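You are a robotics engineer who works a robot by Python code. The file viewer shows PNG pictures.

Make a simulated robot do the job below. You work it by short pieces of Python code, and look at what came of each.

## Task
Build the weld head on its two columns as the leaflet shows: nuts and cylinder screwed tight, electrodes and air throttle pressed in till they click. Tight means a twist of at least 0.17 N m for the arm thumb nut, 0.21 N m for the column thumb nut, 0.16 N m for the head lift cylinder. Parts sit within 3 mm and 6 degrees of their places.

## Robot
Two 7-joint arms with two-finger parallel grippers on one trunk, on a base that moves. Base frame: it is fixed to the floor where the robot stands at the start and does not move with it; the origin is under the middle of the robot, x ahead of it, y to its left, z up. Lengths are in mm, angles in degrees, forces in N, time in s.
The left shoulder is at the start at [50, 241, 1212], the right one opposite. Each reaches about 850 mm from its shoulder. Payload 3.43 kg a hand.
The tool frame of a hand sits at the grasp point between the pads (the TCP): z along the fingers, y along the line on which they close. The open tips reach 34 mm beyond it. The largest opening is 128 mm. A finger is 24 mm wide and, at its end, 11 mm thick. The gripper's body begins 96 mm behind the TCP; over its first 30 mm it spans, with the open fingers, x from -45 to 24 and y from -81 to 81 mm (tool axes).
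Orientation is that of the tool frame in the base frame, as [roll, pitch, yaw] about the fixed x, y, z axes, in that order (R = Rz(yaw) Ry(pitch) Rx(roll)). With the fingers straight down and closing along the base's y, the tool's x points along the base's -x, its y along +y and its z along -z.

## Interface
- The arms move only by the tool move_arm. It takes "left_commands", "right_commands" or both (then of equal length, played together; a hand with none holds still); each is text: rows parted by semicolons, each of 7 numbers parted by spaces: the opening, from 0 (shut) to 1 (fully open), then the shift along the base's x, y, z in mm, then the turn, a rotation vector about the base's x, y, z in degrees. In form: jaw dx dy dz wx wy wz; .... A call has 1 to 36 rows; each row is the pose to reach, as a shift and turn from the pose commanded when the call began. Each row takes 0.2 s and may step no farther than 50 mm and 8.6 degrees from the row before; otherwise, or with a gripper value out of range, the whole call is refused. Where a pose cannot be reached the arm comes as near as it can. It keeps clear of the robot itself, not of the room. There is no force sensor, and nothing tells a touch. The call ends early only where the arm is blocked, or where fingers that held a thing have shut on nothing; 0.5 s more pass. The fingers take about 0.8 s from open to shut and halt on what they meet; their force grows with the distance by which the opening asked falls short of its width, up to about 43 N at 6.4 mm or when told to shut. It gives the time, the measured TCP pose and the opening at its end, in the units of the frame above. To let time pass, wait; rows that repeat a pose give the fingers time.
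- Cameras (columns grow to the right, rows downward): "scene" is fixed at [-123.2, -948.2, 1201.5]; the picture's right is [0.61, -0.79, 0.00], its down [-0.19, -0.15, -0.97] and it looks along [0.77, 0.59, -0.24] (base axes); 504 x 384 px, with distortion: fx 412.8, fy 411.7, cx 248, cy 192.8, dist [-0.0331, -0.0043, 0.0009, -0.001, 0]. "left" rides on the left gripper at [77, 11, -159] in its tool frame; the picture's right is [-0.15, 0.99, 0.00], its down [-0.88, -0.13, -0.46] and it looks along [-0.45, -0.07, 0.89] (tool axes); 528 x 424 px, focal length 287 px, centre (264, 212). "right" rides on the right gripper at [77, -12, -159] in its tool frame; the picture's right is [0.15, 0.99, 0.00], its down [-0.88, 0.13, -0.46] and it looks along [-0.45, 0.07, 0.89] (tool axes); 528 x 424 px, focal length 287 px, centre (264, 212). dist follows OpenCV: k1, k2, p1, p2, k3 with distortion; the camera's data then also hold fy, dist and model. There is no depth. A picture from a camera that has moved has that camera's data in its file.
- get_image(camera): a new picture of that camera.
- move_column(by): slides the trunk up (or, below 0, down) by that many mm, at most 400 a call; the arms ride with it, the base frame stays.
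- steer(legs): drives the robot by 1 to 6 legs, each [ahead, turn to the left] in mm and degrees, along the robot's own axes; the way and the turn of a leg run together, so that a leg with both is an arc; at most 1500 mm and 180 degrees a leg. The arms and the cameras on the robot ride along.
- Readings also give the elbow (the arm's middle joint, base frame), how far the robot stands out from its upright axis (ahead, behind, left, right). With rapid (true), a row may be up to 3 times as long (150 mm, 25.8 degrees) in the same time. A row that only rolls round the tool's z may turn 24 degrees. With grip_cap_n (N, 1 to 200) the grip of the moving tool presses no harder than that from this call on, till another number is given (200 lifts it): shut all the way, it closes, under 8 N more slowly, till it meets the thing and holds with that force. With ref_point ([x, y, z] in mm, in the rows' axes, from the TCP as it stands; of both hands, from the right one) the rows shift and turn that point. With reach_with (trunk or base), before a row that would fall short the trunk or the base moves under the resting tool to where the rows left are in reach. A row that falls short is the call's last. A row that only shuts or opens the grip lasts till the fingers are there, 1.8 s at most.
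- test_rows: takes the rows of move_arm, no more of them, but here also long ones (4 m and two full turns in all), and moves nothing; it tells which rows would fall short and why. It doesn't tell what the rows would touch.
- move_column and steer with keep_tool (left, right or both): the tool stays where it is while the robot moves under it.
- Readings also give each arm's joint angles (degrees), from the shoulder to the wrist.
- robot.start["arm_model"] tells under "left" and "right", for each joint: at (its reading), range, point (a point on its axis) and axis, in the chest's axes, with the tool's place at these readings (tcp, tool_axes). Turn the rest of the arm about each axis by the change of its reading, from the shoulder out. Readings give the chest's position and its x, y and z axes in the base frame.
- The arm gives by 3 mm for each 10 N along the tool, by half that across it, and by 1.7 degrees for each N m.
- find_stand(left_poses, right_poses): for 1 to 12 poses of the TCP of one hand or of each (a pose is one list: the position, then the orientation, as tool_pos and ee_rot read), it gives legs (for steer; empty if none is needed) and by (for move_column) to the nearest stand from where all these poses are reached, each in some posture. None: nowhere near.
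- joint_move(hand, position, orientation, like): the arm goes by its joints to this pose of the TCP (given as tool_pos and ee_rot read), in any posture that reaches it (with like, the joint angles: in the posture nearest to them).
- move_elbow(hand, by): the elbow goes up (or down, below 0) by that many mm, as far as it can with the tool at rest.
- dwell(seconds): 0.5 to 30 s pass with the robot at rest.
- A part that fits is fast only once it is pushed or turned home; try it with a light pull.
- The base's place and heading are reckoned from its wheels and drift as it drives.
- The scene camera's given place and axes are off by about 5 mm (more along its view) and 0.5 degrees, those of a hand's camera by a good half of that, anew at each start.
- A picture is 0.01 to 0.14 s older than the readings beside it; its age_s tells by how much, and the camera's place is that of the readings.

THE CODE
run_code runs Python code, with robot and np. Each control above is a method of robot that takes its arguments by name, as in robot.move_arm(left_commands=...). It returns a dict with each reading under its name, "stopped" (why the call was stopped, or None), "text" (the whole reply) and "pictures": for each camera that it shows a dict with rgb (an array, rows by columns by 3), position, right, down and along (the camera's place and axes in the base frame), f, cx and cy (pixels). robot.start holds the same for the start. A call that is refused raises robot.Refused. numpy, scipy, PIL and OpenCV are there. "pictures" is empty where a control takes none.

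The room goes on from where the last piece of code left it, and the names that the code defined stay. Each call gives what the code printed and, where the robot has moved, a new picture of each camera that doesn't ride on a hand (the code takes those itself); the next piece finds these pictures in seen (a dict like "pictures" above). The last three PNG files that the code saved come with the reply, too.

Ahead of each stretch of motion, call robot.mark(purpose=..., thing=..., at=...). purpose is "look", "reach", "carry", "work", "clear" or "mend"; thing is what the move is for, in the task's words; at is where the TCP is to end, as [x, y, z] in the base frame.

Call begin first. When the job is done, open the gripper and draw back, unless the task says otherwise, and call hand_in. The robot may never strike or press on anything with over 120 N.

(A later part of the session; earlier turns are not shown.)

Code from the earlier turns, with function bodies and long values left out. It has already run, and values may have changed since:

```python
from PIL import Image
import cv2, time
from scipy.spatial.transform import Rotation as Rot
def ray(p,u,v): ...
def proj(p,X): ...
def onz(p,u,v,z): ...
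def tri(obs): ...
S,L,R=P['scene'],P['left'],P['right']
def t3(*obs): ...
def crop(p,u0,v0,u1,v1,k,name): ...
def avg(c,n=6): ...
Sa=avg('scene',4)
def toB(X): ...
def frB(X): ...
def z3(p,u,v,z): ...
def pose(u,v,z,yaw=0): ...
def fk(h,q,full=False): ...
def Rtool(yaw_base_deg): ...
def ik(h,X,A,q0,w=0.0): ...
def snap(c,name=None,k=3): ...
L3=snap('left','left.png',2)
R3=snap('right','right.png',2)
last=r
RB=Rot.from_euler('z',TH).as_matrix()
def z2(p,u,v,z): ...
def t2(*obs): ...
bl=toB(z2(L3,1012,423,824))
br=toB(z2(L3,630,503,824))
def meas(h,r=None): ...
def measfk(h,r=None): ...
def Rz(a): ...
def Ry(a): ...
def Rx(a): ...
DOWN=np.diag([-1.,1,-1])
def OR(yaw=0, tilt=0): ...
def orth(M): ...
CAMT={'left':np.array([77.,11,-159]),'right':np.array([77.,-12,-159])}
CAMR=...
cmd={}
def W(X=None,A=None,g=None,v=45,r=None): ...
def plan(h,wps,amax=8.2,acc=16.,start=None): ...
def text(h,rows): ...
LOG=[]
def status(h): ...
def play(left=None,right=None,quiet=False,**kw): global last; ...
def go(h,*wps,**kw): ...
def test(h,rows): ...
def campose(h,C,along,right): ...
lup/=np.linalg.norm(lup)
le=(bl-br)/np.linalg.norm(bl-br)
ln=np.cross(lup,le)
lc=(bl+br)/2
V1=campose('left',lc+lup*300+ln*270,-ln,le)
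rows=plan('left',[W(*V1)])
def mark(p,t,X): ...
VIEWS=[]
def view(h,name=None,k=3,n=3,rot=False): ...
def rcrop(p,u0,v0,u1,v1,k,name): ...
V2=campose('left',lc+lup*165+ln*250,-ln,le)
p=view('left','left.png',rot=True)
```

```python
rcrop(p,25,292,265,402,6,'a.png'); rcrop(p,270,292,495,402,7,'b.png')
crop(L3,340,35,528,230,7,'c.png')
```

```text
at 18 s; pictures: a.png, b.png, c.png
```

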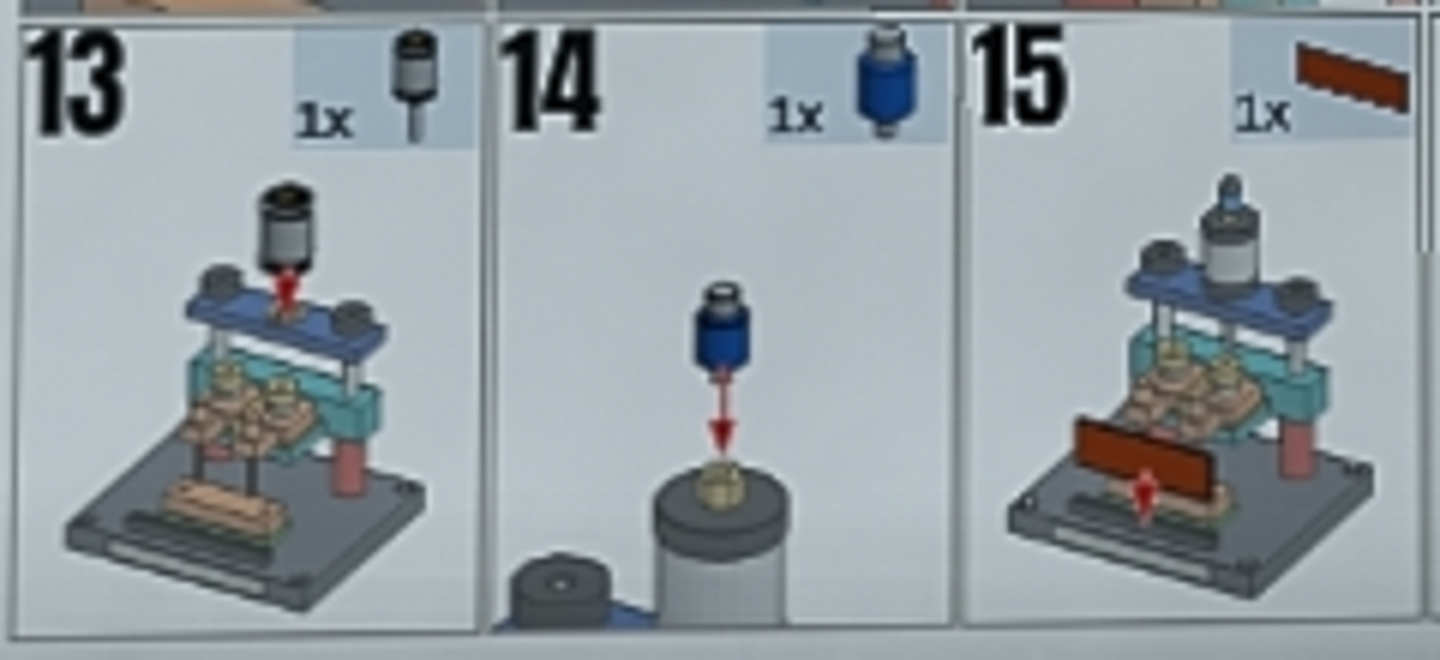

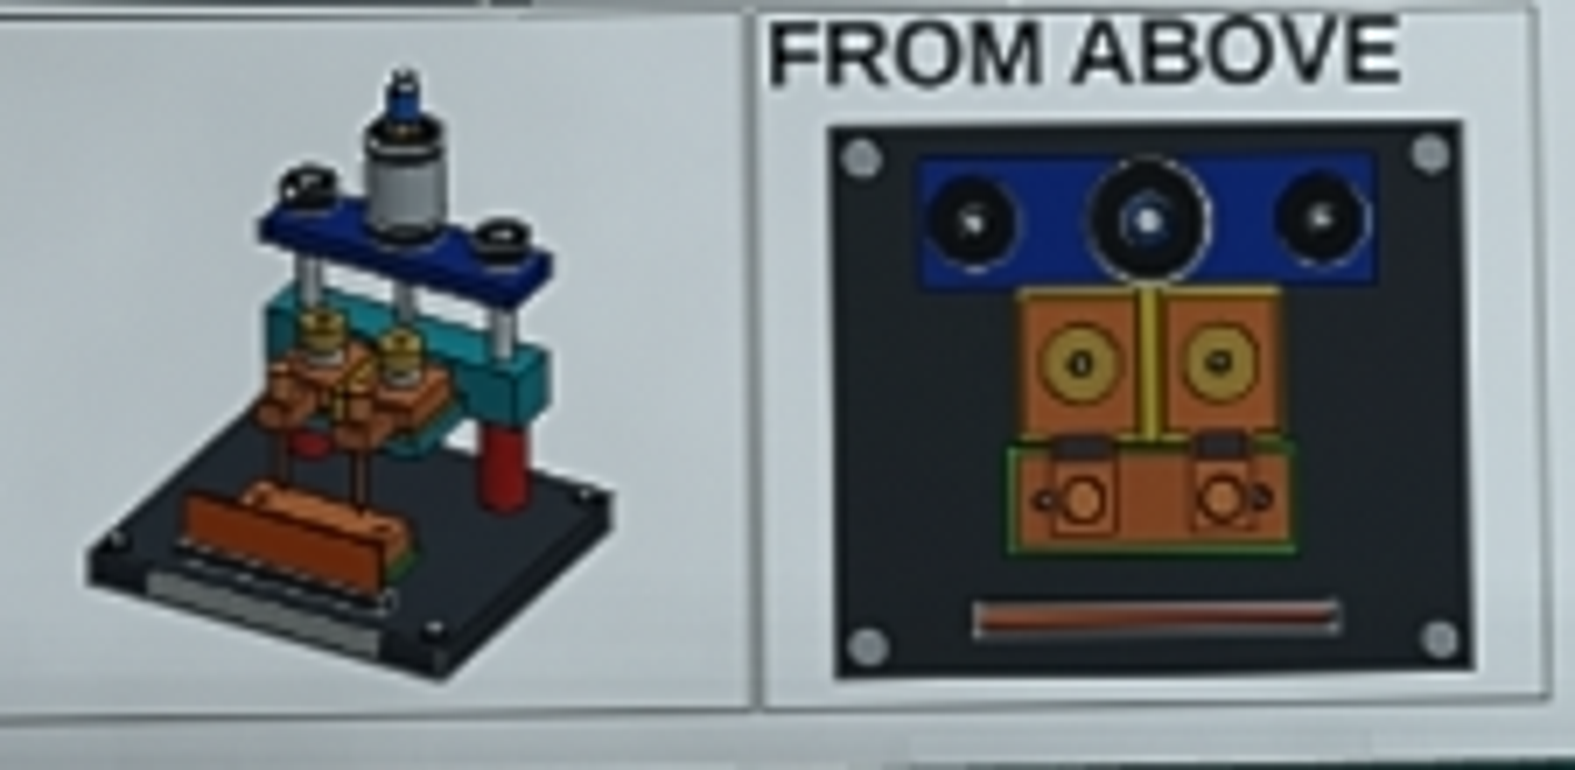

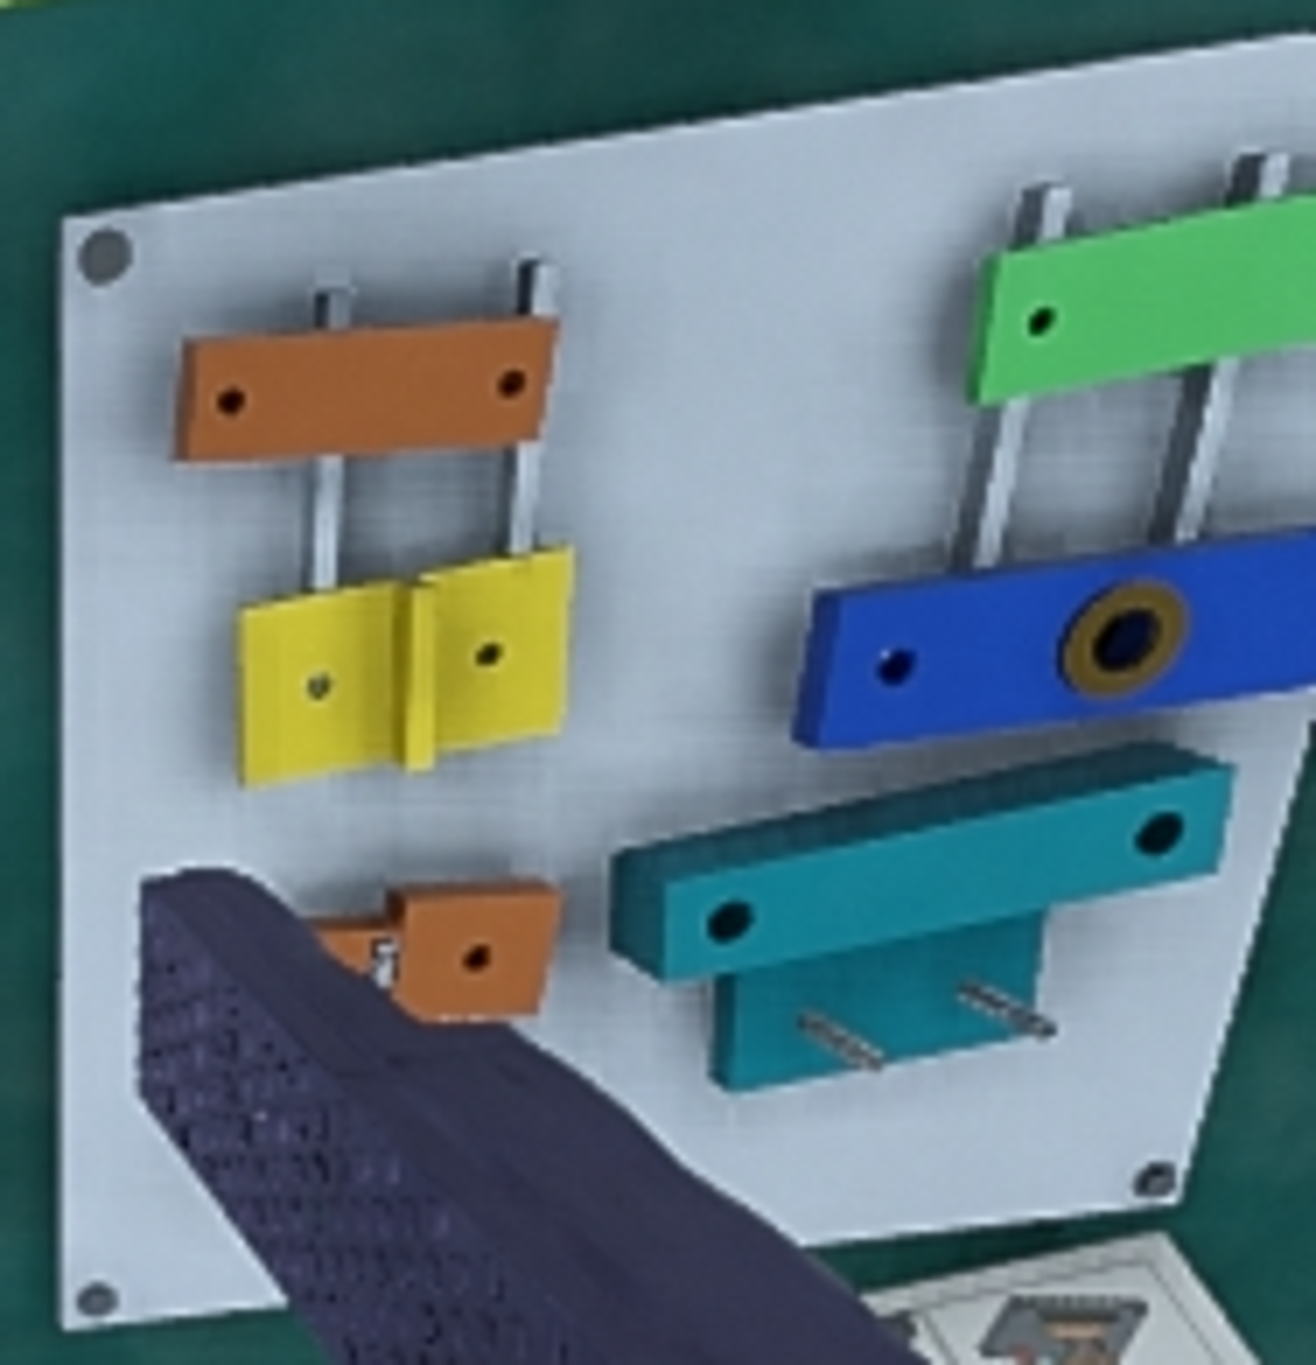

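```python
g1=toB(z3(L,934,786,838)); g2=toB(z3(L,1019,792,838)); print(g1,g2,toB(z2(L3,977,161,838)))
mark('reach','green insulating strip',[680,290,930])
go('left',W([830,205,985],OR(4,8),g=120))
p=view('left','a.png')
go('left',W([682,292,930],OR(0,0),g=112))
p=view('left','b.png')
```

```text
[671.71 256.22 838.  ] [667.33 323.28 838.  ] [674.11 256.2  838.  ]
left cmd [830. 205. 985.] err [ 0.31 -0.92  0.9 ] fk [ 0.17 -0.04  1.68] rot [-0.08 -0.31  0.29] gap 119.8 q [ 108.   53. -115.   91.   96.  -74.   40.] chest [ 300.47 -125.33 1212.5 ]
view 2 left
left cmd [682. 292. 930.] err [-0.73 -1.63  1.2 ] fk [ 0.79 -0.27  1.63] rot [-0.2 -0.2  0.3] gap 112.0 q [ 109.   80. -120.  111.   89.  -79.   30.] chest [ 300.57 -125.3  1211.6 ]
view 3 left
at 22 s; pictures: scene, a.png, b.png
```

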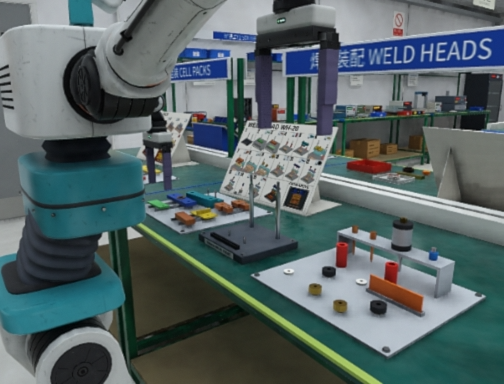

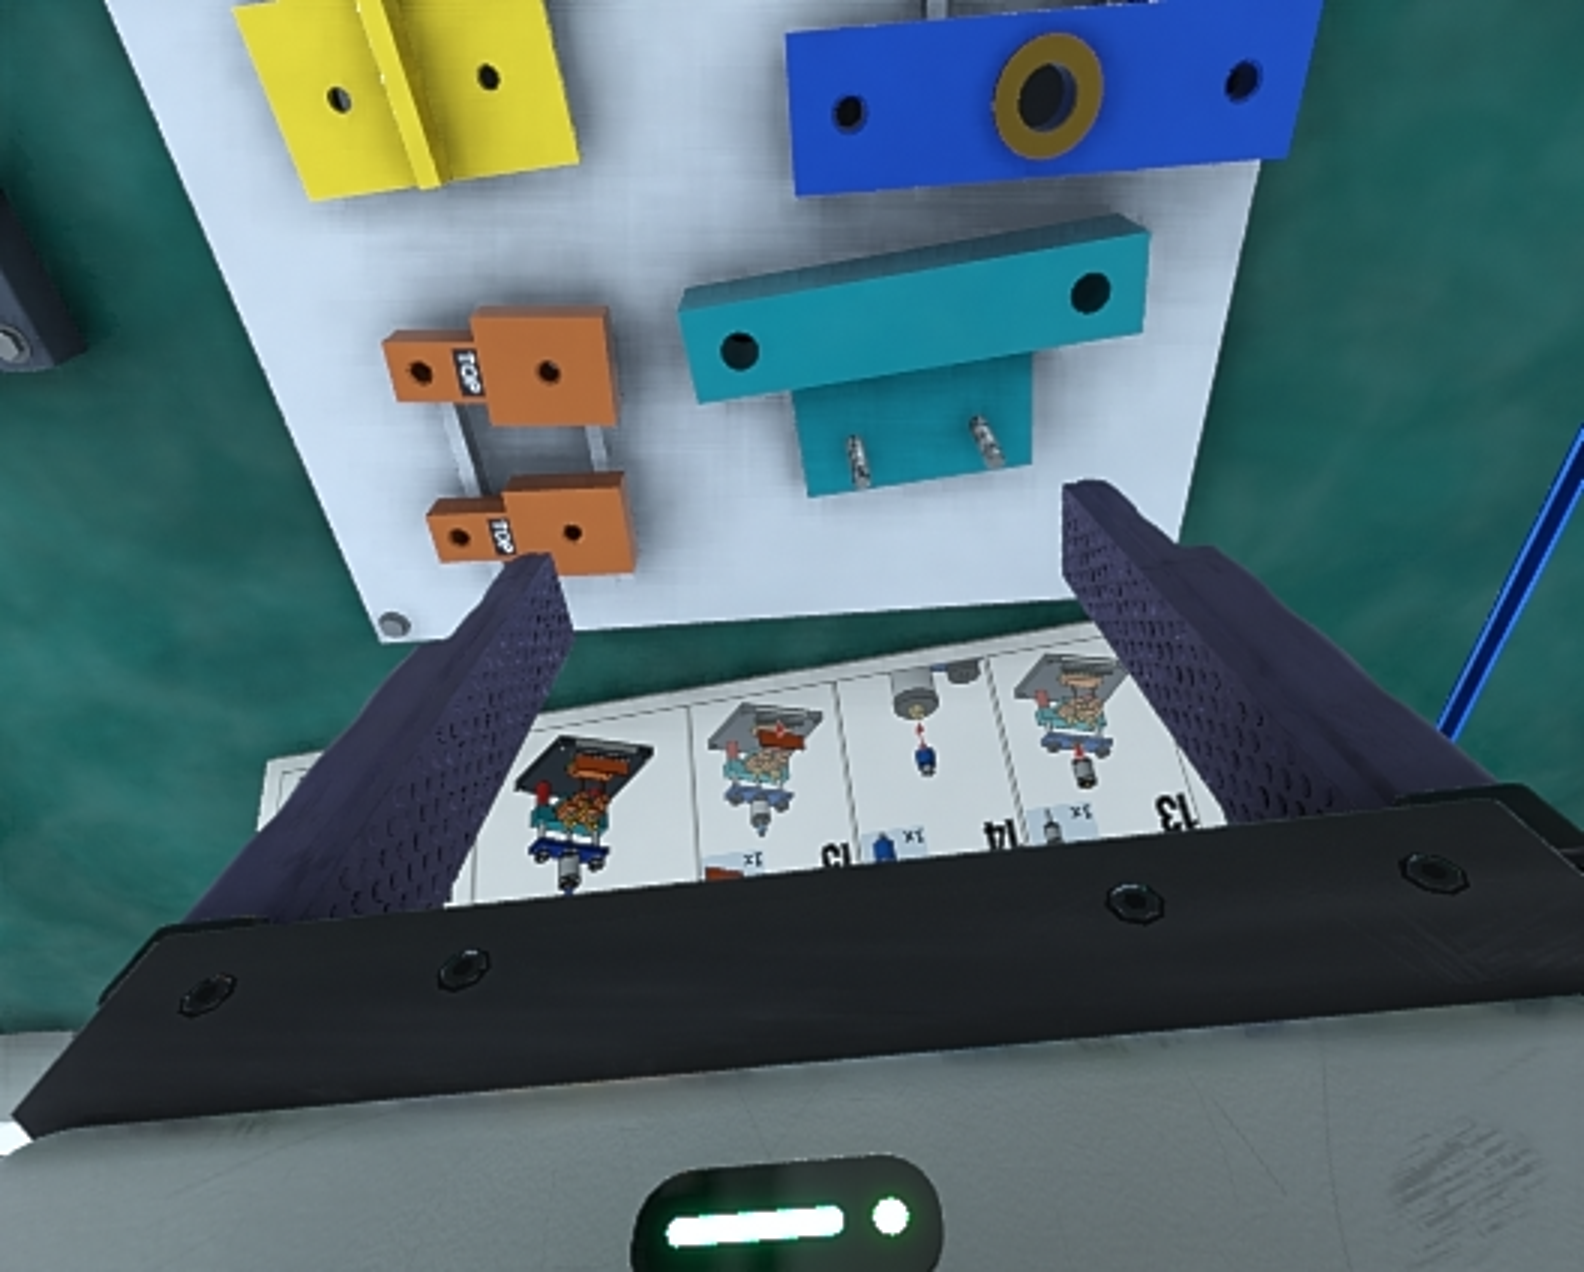

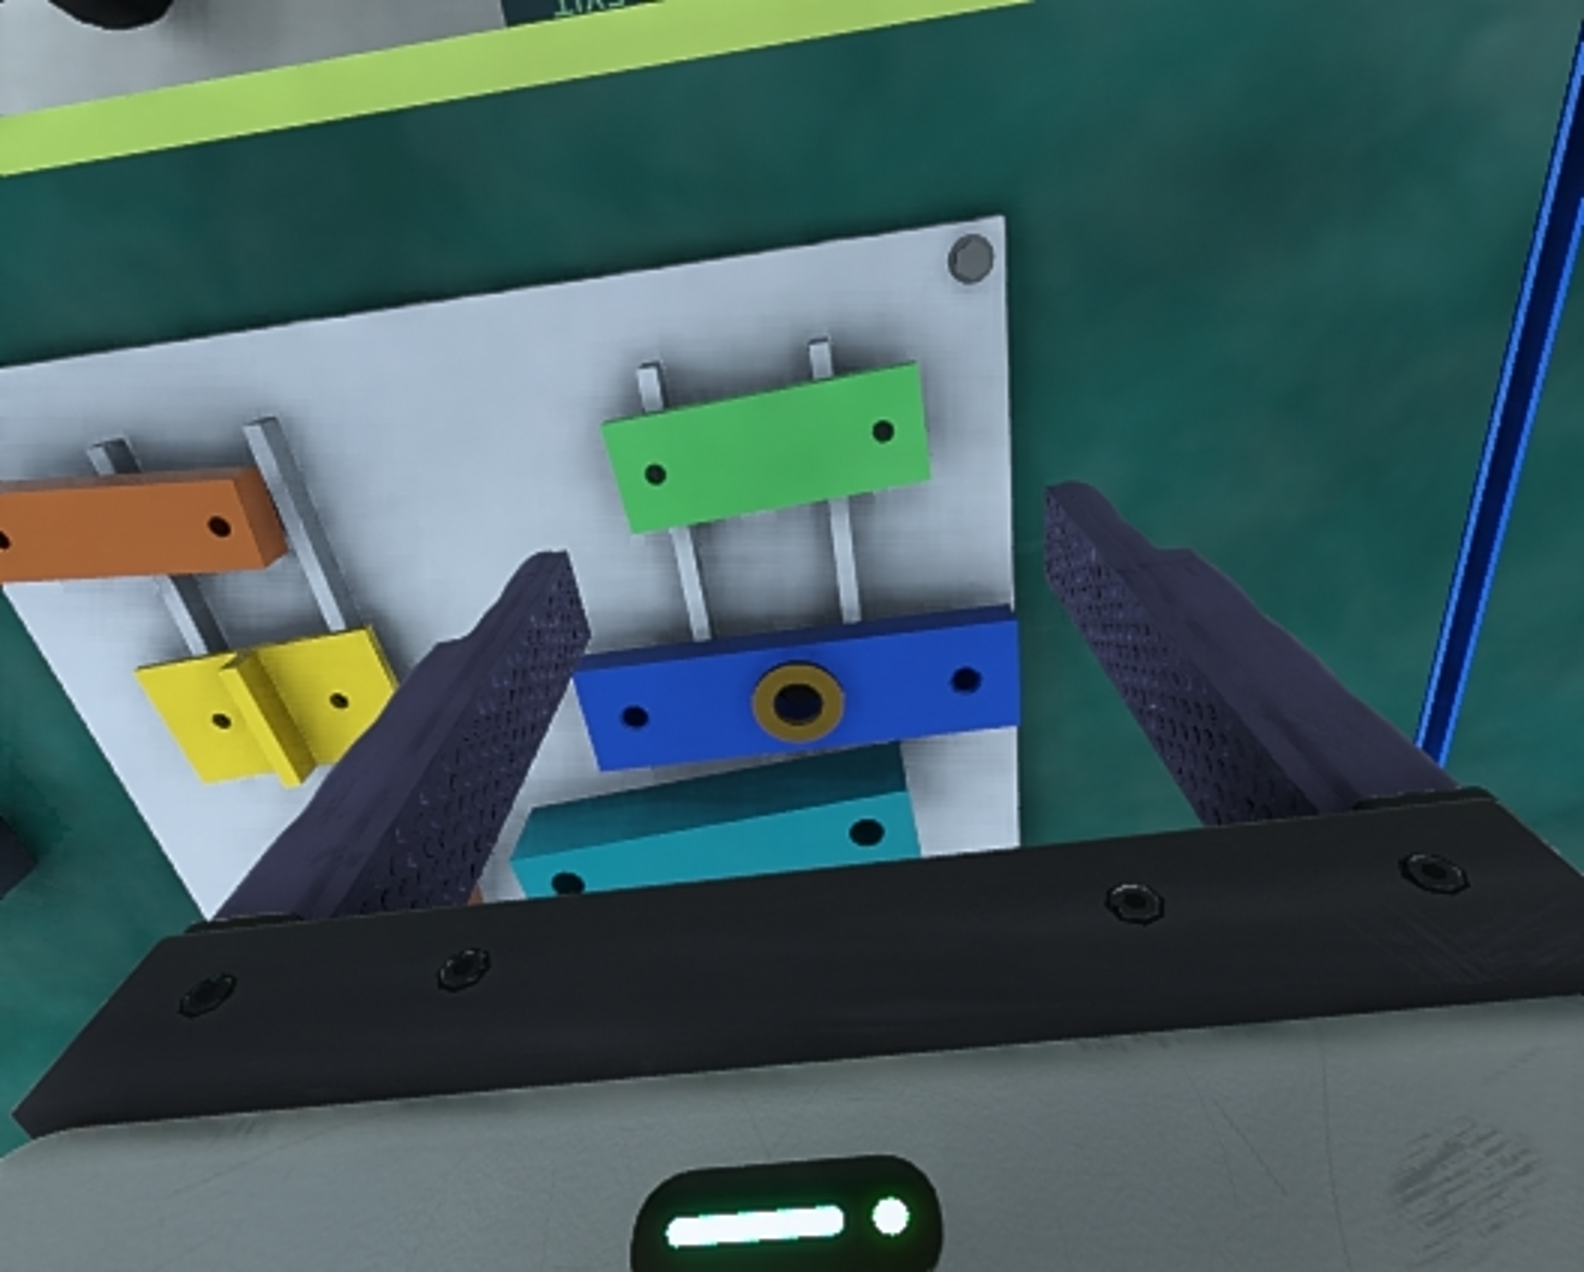

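```python
src = r'''
from scipy.ndimage import map_coordinates, spline_filter
from scipy.spatial import cKDTree
from PIL import ImageDraw
class Track(dict):
    used=None
    def __getitem__(s,k):
        if Track.used is not None: Track.used.add(k)
        return dict.__getitem__(s,k)
if 'PAR' not in globals():
    PAR=Track(); PRI={}; SH={}; INST={}; ST={}; NOW={}
else: PAR=Track(PAR)
def par(k,v,s): PAR[k]=float(v); PRI[k]=(float(v),float(s))
def pars(pre,s=3,**kw):
    for k,v in kw.items(): par(pre+'.'+k,*(v if isinstance(v,tuple) else (v,s)))
D2R=np.pi/180
def rod(a,b,c): return cv2.Rodrigues(np.array([a,b,c])*D2R)[0]
def inst(name,shape,x,y,z,yaw=0,parent=None,s=(10,10,5,10),zf=None,tilt=0,R0=None):
    for k,v,q in zip('xyzw',(x,y,z,yaw),s): par(name+'.'+k,v,q)
    par(name+'.rx',0,tilt); par(name+'.ry',0,tilt)
    INST[name]=dict(shape=shape,parent=parent,zf=zf,R0=R0); NOW[name.split('@')[0]]=name
def station(key,X,A,gap,sp=0.5,sr=0.08):
    ST[key]=dict(X=np.array(X,float),A=A,gap=gap)
    for k in 'xyz': par(key+'.'+k,0,sp); par(key+'.r'+k,0,sr)
def stpose(key):
    s=ST[key]; P=PAR
    return rod(P[key+'.rx'],P[key+'.ry'],P[key+'.rz'])@s['A'], s['X']+[P[key+'.x'],P[key+'.y'],P[key+'.z']]
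def camof(v):
    h=v['h']; R,t=stpose(v['st'][h])
    if h=='scene': return R,t
    P=PAR; k='he'+h
    return R@CAMR[h]@rod(P[k+'.rx'],P[k+'.ry'],P[k+'.rz']), t+R@(CAMT[h]+[P[k+'.x'],P[k+'.y'],P[k+'.z']])
def localpose(n):
    I=INST[n]; P=PAR
    R=rod(P[n+'.rx'],P[n+'.ry'],0)@rod(0,0,P[n+'.w']); t=np.array([P[n+'.x'],P[n+'.y'],P[n+'.z']+(I['zf'](P) if I['zf'] else 0)])
    return R,t
def ipose(n,v=None):
    if n.startswith('fing'):   # fing+left / fing-left ; frame: tool turned upright
        key=v['st'][n[5:]]; R,t=stpose(key); R=R@DOWN; sg=1 if n[4]=='+' else -1
        return R@np.diag([sg,sg,1.]), t+R@[0,sg*(ST[key]['gap']/2+PAR['fing.dy']),0]
    R,t=localpose(n); pa=INST[n]['parent']
    if pa is None: return R,t
    if pa in('left','right'): Rp,tp=stpose(v['st'][pa]); Rp=Rp@DOWN
    else: Rp,tp=ipose(pa,v)
    return Rp@R,tp+Rp@t
def prims(n): return SH['fing' if n.startswith('fing') else INST[n]['shape']](PAR)
def pj(v,Xc):
    x=Xc[:,0]/Xc[:,2]; y=Xc[:,1]/Xc[:,2]; s0=1+PAR['f'+v['h']]/1000
    if 'dist' in v:
        k1,k2,p1,p2,k3=v['dist']; r2=np.minimum(x*x+y*y,2); s=1+k1*r2+k2*r2**2
        x,y=x*s+2*p1*x*y+p2*(r2+2*x*x), y*s+p1*(r2+2*y*y)+2*p2*x*y
    return np.stack([s0*v['f']*x+v['cx']-.5,s0*v.get('fy',v['f'])*y+v['cy']-.5],1)
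def vproj(v,X):
    Rc,tc=camof(v); return pj(v,(np.atleast_2d(X)-tc)@Rc)
def vcam(v):
    Rc,tc=camof(v); s0=1+PAR['f'+v['h']]/1000; p=dict(position=tc,right=Rc[:,0],down=Rc[:,1],along=Rc[:,2],f=v['f']*s0,cx=v['cx']-.5,cy=v['cy']-.5)
    if 'dist' in v: p['dist']=v['dist']; p['fy']=v['fy']*s0
    return p
def loc(G,idx,U):
    g=G[idx]; return np.stack([g[:,0]+U[:,0]*g[:,4],g[:,1]+U[:,1]*g[:,5],g[:,2]+U[:,2]*(g[:,3]-g[:,2])],1)
def geo(pr): return np.array([q[1:7] for q in pr],float)
def vinst(v): return list(v['inst'])+['fing'+s+h for h in ('left','right') if h in v['st'] for s in '+-']
def samples(v,step=2.0):
    Rc,tc=camof(v); out=[]; solids=[]; H,Wd=v['rgb'].shape[:2]; eid=0
    for n in vinst(v):
        R,t=ipose(n,v); pr=prims(n); G=geo(pr); c=R.T@(tc-t)
        for i,q in enumerate(pr):
            k,cx,cy,z0,z1,hx,hy,fl=q
            if k!='h': solids.append((R,t,c,q,n,i))
            sc=v['f']/max(60,np.linalg.norm(c-[cx,cy,z1]))/step; E=[]
            def line(a,b):
                a=np.array(a,float);b=np.array(b,float); Lx=np.linalg.norm((b-a)*[hx,hy,z1-z0]); m=int(min(60,Lx*sc))
                if m>=1: s=(np.arange(m)+.5)/m; E.append((a+s[:,None]*(b-a),np.tile(b-a,(m,1))))
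            def circ(cz,front):
                m=int(min(60,max(10,2*np.pi*hx*sc*1.3))); a=np.arange(m)*2*np.pi/m; U=np.c_[np.cos(a),np.sin(a),np.full(m,cz)]; T=np.c_[-np.sin(a),np.cos(a),0*a]
                if front: ok=U[:,:2]@(c[:2]-[cx,cy])>hx; U=U[ok];T=T[ok]
                if len(U): E.append((U,T))
            if k=='b':
                fx={s:s*(c[0]-cx)>hx for s in(-1,1)}; fy={s:s*(c[1]-cy)>hy for s in(-1,1)}; top=c[2]>z1; bot=c[2]<z0
                for s in(-1,1):
                    skx=('X' if s>0 else 'x') in fl; sky=('Y' if s>0 else 'y') in fl
                    if 't' in fl and (top or fx[s]) and not skx: line((s,-1,1),(s,1,1))
                    if 't' in fl and (top or fy[s]) and not sky: line((-1,s,1),(1,s,1))
                    if 'b' in fl and (bot or fx[s]) and not skx: line((s,-1,0),(s,1,0))
                    if 'b' in fl and (bot or fy[s]) and not sky: line((-1,s,0),(1,s,0))
                    for s2 in(-1,1):
                        if 'v' in fl and (fx[s] or fy[s2]) and not skx and not (('Y' if s2>0 else 'y') in fl): line((s,s2,0),(s,s2,1))
            elif k=='c':
                if 't' in fl: circ(1,c[2]<z1)
                if 'b' in fl: circ(0,c[2]>z0)
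                d=c[:2]-[cx,cy]; dn=np.linalg.norm(d)
                if 'v' in fl and dn>hx*1.05:
                    for s in(-1,1):
                        a=np.arctan2(d[1],d[0])+s*np.arccos(hx/dn); line((np.cos(a),np.sin(a),0),(np.cos(a),np.sin(a),1))
            elif c[2]>z1 and fl: circ(1,False)
            for U,T in E:
                idx=np.full(len(U),i); X=loc(G,idx,U)@R.T+t; X2=loc(G,idx,U+1e-3*T)@R.T+t
                out.append((np.full(len(U),n,object),idx,U,X,X2,np.full(len(U),eid),np.full(len(U),'n' not in fl))); eid+=1
    nm,idx,U,X,X2,ei,use=[np.concatenate(a) for a in zip(*out)]
    Xc=(X-tc)@Rc; ok=Xc[:,2]>20; Xc[~ok,2]=20
    px=pj(v,Xc); tg=pj(v,Xc+(X2-X)@Rc)-px; tg/=np.linalg.norm(tg,axis=1)[:,None]+1e-12; nr=np.c_[-tg[:,1],tg[:,0]]
    ok&=(px[:,0]>3)&(px[:,0]<Wd-4)&(px[:,1]>3)&(px[:,1]<H-4)
    if v['h']=='left': ok&=px[:,1]<311-px[:,0]*0.0975
    if v['h']=='right': ok&=px[:,1]<262+px[:,0]*0.105
    if v.get('mask') is not None: ok&=v['mask'](px)
    nm,idx,U,X,ei,use,px,nr=[a[ok] for a in(nm,idx,U,X,ei,use,px,nr)]
    vis=np.ones(len(X),bool)
    for R,t,c,q,n,i in solids:
        k,cx,cy,z0,z1,hx,hy,fl=q; e=0.15; d=(X-t)@R-c; d[np.abs(d)<1e-9]=1e-9
        ta=(z0+e-c[2])/d[:,2]; tb=(z1-e-c[2])/d[:,2]; t0=np.minimum(ta,tb); t1=np.maximum(ta,tb)
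        if k=='b':
            for ax,cc,hh in((0,cx,hx),(1,cy,hy)):
                ta=(cc-hh+e-c[ax])/d[:,ax]; tb=(cc+hh-e-c[ax])/d[:,ax]; t0=np.maximum(t0,np.minimum(ta,tb)); t1=np.minimum(t1,np.maximum(ta,tb))
        else:
            o=c[:2]-[cx,cy]; a=(d[:,:2]**2).sum(1); b=d[:,:2]@o; D=b*b-a*(o@o-(hx-e)**2); s=np.sqrt(np.maximum(D,0))
            t0=np.maximum(t0,(-b-s)/a); t1=np.minimum(t1,np.where(D>0,(-b+s)/a,-1))
        hit=(t0<t1)&(t0<1)&(t1>0)&~((nm==n)&(idx==i))
        if 'o' in fl: hit&=nm!=n
        vis&=~hit
    nm,idx,U,X,ei,use,px,nr=[a[vis] for a in(nm,idx,U,X,ei,use,px,nr)]
    near=np.full(len(px),9.)
    if len(px)>1:
        pp=cKDTree(px).query_pairs(7,output_type='ndarray')
        for a,b in((pp[:,0],pp[:,1]),(pp[:,1],pp[:,0])):
            d=px[b]-px[a]; dn=np.abs((d*nr[a]).sum(1)); dt=np.sqrt(np.maximum((d*d).sum(1)-dn**2,0)); par_=np.abs((nr[a]*nr[b]).sum(1))
            m=(ei[a]!=ei[b])&(((par_>.97)&(dt<5)&(dn>.35))|((par_>.6)&(par_<=.97)&(dt<1.5)))
            np.minimum.at(near,a[m],dn[m])
    return dict(nm=nm,idx=idx,U=U,px=px,nr=nr,near=near,use=use,ei=ei)
def chans(v):
    if 'ch' not in v:
        f=v['rgb'].astype(float); Y=f@[.299,.587,.114]
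        v['ch']=[spline_filter(a,3) for a in (Y,.45*(f[...,2]-Y),.55*(f[...,0]-Y))]
    return v['ch']
def assoc(v,w=3.,only=None,skip=()):
    s=samples(v); m=s['use']&(s['near']>(2.6 if v['h']=='scene' else 1.9))
    skip=list(skip)+list(v.get('skip',()))
    m&=np.array([(only is None or any(n.startswith(o) for o in only)) and not any(n.startswith(o) for o in skip) for n in s['nm']],bool)
    s={k:a[m] for k,a in s.items()}
    if not m.any(): s['m']=s['px']; s['sg']=s['near']; s['w']=s['near']; return s
    ts=np.arange(-w-1.5,w+1.51,.25); tg=np.c_[s['nr'][:,1],-s['nr'][:,0]]; gs=[]
    for ch in chans(v):
        pr=0
        for o in(-.7,0,.7):
            Q=s['px'][:,None,:]+ts[None,:,None]*s['nr'][:,None,:]+o*tg[:,None,:]
            pr=pr+map_coordinates(ch,[Q[...,1],Q[...,0]],order=3,prefilter=False,mode='nearest')/3
        gs.append(pr[:,6:]-pr[:,:-6])
    t=ts[3:-3]; g=np.sqrt(sum(a*a for a in gs))
    pk=np.zeros_like(g,bool); pk[:,1:-1]=(g[:,1:-1]>=g[:,:-2])&(g[:,1:-1]>g[:,2:])
    ww=np.minimum(w,np.maximum(s['near']*.55,1.))[:,None] if w<=3 else w
    sc=np.where(pk&(np.abs(t)[None,:]<=ww+.3),np.sqrt(g)*np.exp(-.5*(t[None,:]/(.8*ww))**2),0); j=np.clip(sc.argmax(1),1,len(t)-2); i=np.arange(len(j))
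    a,b,c=g[i,j-1],g[i,j],g[i,j+1]; off=t[j]+.25*np.clip(.5*(a-c)/(a-2*b+c-1e-9),-1,1)
    s['m']=s['px']+off[:,None]*s['nr']; s['sg']=gs[0][i,j]/(b+1e-9)*np.minimum(1,b/60); s['w']=np.minimum(1,b/25.)
    ok=(sc[i,j]>0)&(b>4)
    return {k:a[ok] for k,a in s.items()}
def block(v,n,s):
    Rc,tc=camof(v); R,t=ipose(n,v); X=loc(geo(prims(n)),s['idx'],s['U'])@(R.T@Rc)+(t-tc)@Rc
    return ((pj(v,X)-s['m'])*s['nr']).sum(1)+PAR['bias'+v['h']]*s['sg']
def pblock(v,n,fn,uv):
    R,t=ipose(n,v); return vproj(v,R@np.array(fn(PAR) if callable(fn) else fn,float)+t)[0]-uv
COV={}
def fit(vs,free=None,ws=(5,3,2,1.5,1.2),only=None,skip=(),fixed=(),pts=False,verbose=True):
    isfree=lambda k:PRI[k][1]>0 and (free is None or any(k.startswith(f) for f in free)) and not any(k.startswith(f) for f in fixed)
    for w in ws:
        B=[]
        for v in vs:
            if pts:
                for n,fn,uv in v.get('pts',[]): B.append((v,n,(lambda v=v,n=n,fn=fn,uv=uv:pblock(v,n,fn,uv)),np.ones(2)*1.2,5.))
            if w:
                s=assoc(v,w,only,skip); v['as']=s
                for n in set(s['nm']):
                    m=s['nm']==n; q={k:a[m] for k,a in s.items()}
                    cnt=np.bincount(q['ei'])[q['ei']]
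                    B.append((v,n,(lambda v=v,n=n,q=q:block(v,n,q)),v.get('wt',1)*q['w']/np.sqrt(.2**2+.12**2*cnt),max(.35,w*.25)))
        for it in range(2 if w else 6):
            keys={}; JJ=[]
            for v,n,f,wt,c in B:
                Track.used=set(); r=f(); us=[k for k in Track.used if isfree(k)]; Track.used=None; J=np.zeros((len(r),len(us)))
                for j,k in enumerate(us):
                    x=PAR[k]; PAR[k]=x+1e-3; J[:,j]=(f()-r)/1e-3; PAR[k]=x
                JJ.append(([keys.setdefault(k,len(keys)) for k in us],J,r,wt,c))
            K=list(keys); dx=np.zeros(len(K))
            for inner in range(4):
                Hs=np.diag([1/PRI[k][1]**2 for k in K]); g=np.array([(PAR[k]-PRI[k][0])/PRI[k][1]**2 for k in K])
                for ix,J,r,wt,c in JJ:
                    if not ix: continue
                    cc=c*(3 if inner==0 and it==0 else 1); q=wt**2/(1+((r+J@dx[ix])/cc)**2); Hs[np.ix_(ix,ix)]+=J.T@(J*q[:,None]); g[ix]+=J.T@(q*r)
                dx=-np.linalg.solve(Hs,g)
            for k,d in zip(K,dx): PAR[k]=PAR[k]+d
    C=np.linalg.inv(Hs); COV.update({k:np.sqrt(C[i,i]) for i,k in enumerate(K)}); COV['_']=(K,C)
    if verbose:
        o=[]
        for v in vs:
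            rr=[f() for vv,n,f,wt,c in B if vv is v]
            if rr: rr=np.concatenate(rr); o.append('%s:%d/%.2f'%(v['id'],len(rr),1.48*np.median(np.abs(rr))))
        print('fit',' '.join(o))
def show(*pre):
    for p in pre: print(p,' '.join('%s=%.2f(%.2f)'%(k[len(p):],PAR[k],COV.get(k,-1)) for k in PAR if k.startswith(p) and PRI[k][1]>0))
def overlay(v,name,box=None,k=3,gain=1,dots=True,meas_=False):
    H,Wd=v['rgb'].shape[:2]; box=box or (0,0,Wd,H if v['h']=='scene' else 320); box=tuple(int(b) for b in box)
    im=Image.fromarray((255*(v['rgb']/255.)**(1/gain)).astype(np.uint8)).crop(box); im=im.resize((im.width*k,im.height*k),Image.BICUBIC); d=ImageDraw.Draw(im)
    if dots:
        s=samples(v)
        for q in (s['px']+.5-box[:2])*k-.5: d.ellipse([q[0]-1,q[1]-1,q[0]+1,q[1]+1],fill=(255,0,255))
        if meas_ and 'as' in v:
            for q in (v['as']['m']+.5-box[:2])*k-.5: d.ellipse([q[0]-1,q[1]-1,q[0]+1,q[1]+1],fill=(0,255,0))
    if name: im.save(name)
    return im
def around(v,X,name,hw=60,hh=45,k=8,**kw):
    c=vproj(v,X)[0]; return overlay(v,name,(c[0]-hw,c[1]-hh,int(c[0]-hw)+2*hw,int(c[1]-hh)+2*hh),k,**kw)
def side(ims,name):
    o=Image.new('RGB',(sum(i.width for i in ims),max(i.height for i in ims))); x=0
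    for i in ims: o.paste(i,(x,0)); x+=i.width
    o.save(name)
'''
open('vis.py','w').write(src); exec(src)
for h in ('left','right'): pars('he'+h,x=(0,3),y=(0,3),z=(0,3),rx=(0,.4),ry=(0,.4),rz=(0,.4))
for h in ('left','right','scene'): par('f'+h,0,1.5); par('bias'+h,0,.2)
v2,v3=VIEWS[2],VIEWS[3]
def q3(u,v): return np.array([(u+.5)/3-.5,(v+.5)/3-.5])
def q2(u,v): return np.array([(u+.5)/2-.5,(v+.5)/2-.5])
for nme,a,b in [('yh1',(339,99),(221,721)),('yh2',(488,77),(339,701)),('bh1',(849,114),(635,717)),('bh2',(1243,80),(965,680)),('th1',(739,351),(568,883)),('th2',(1090,293),(866,832)),('yc',(310,200),(205,783)),('rib',(428,187),(291,787)),('bc',(796,196),(601,771)),('tc',(680,310),(511,859)),('tcb',(686,289),(533,807))]:
    print(nme,tri([(v2,*q3(*a)),(v3,*q3(*b))]))
print(CAMR['left'].T.round(4).tolist())
for v in VIEWS:
    Rr=np.c_[v['right'],v['down'],v['along']]; print(Rot.from_matrix(orth(Rr)@CAMR['left'].T@v['meas'][1].T).as_rotvec(degrees=True),Rot.from_matrix(orth(Rr)@CAMR['left'].T@v['fk'][1].T).as_rotvec(degrees=True), v['position']-orth(Rr)@CAMR['left'].T@CAMT['left']-v['fk'][0], v['meas'][0]-v['fk'][0])
crop(v2,120,165,210,260,10,'a.png'); crop(R3,150,110,360,300,7,'b.png'); crop(Sa,270,205,470,330,8,'c.png')
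```

```text
yh1 (array([737.88,  82.27, 837.71]), [0.46, 0.31])
yh2 (array([735.67, 126.36, 838.18]), [0.55, 0.39])
bh1 (array([751.38, 227.81, 846.47]), [0.81, 0.67])
bh2 (array([751.03, 337.07, 849.11]), [0.95, 0.85])
th1 (array([813.35, 189.91, 853.33]), [0.77, 0.66])
th2 (array([803.12, 299.32, 855.84]), [1.07, 0.98])
yc (array([763.07,  63.12, 836.18]), [0.21, 0.12])
rib (array([760.55, 104.8 , 849.64]), [0.61, 0.46])
bc (array([771.12, 211.32, 846.72]), [0.8, 0.66])
tc (array([799.22, 172.99, 853.71]), [0.83, 0.69])
tcb (array([800.22, 172.2 , 823.2 ]), [0.74, 0.61])
[[-0.1453, 0.9894, 0.0006], [-0.8806, -0.1291, -0.456], [-0.451, -0.0668, 0.89]]
[-0.04  0.15 -0.13] [ 0.07  0.05 -0.07] [-0.19  1.63 -0.98] [-0.9   1.11 -0.44]
[0.07 0.08 0.08] [0.06 0.1  0.01] [-0.05 -0.07 -0.94] [-0.3  -1.52  0.24]
[-0.05 -0.04 -0.1 ] [ 0.02 -0.02 -0.02] [-0.74 -0.22 -1.  ] [ 0.14 -0.88 -0.78]
[-0.   -0.   -0.12] [ 0.    0.02 -0.  ] [-0.58 -0.67 -1.42] [-1.52 -1.36 -0.43]
at 22 s; pictures: a.png, b.png, c.png
```

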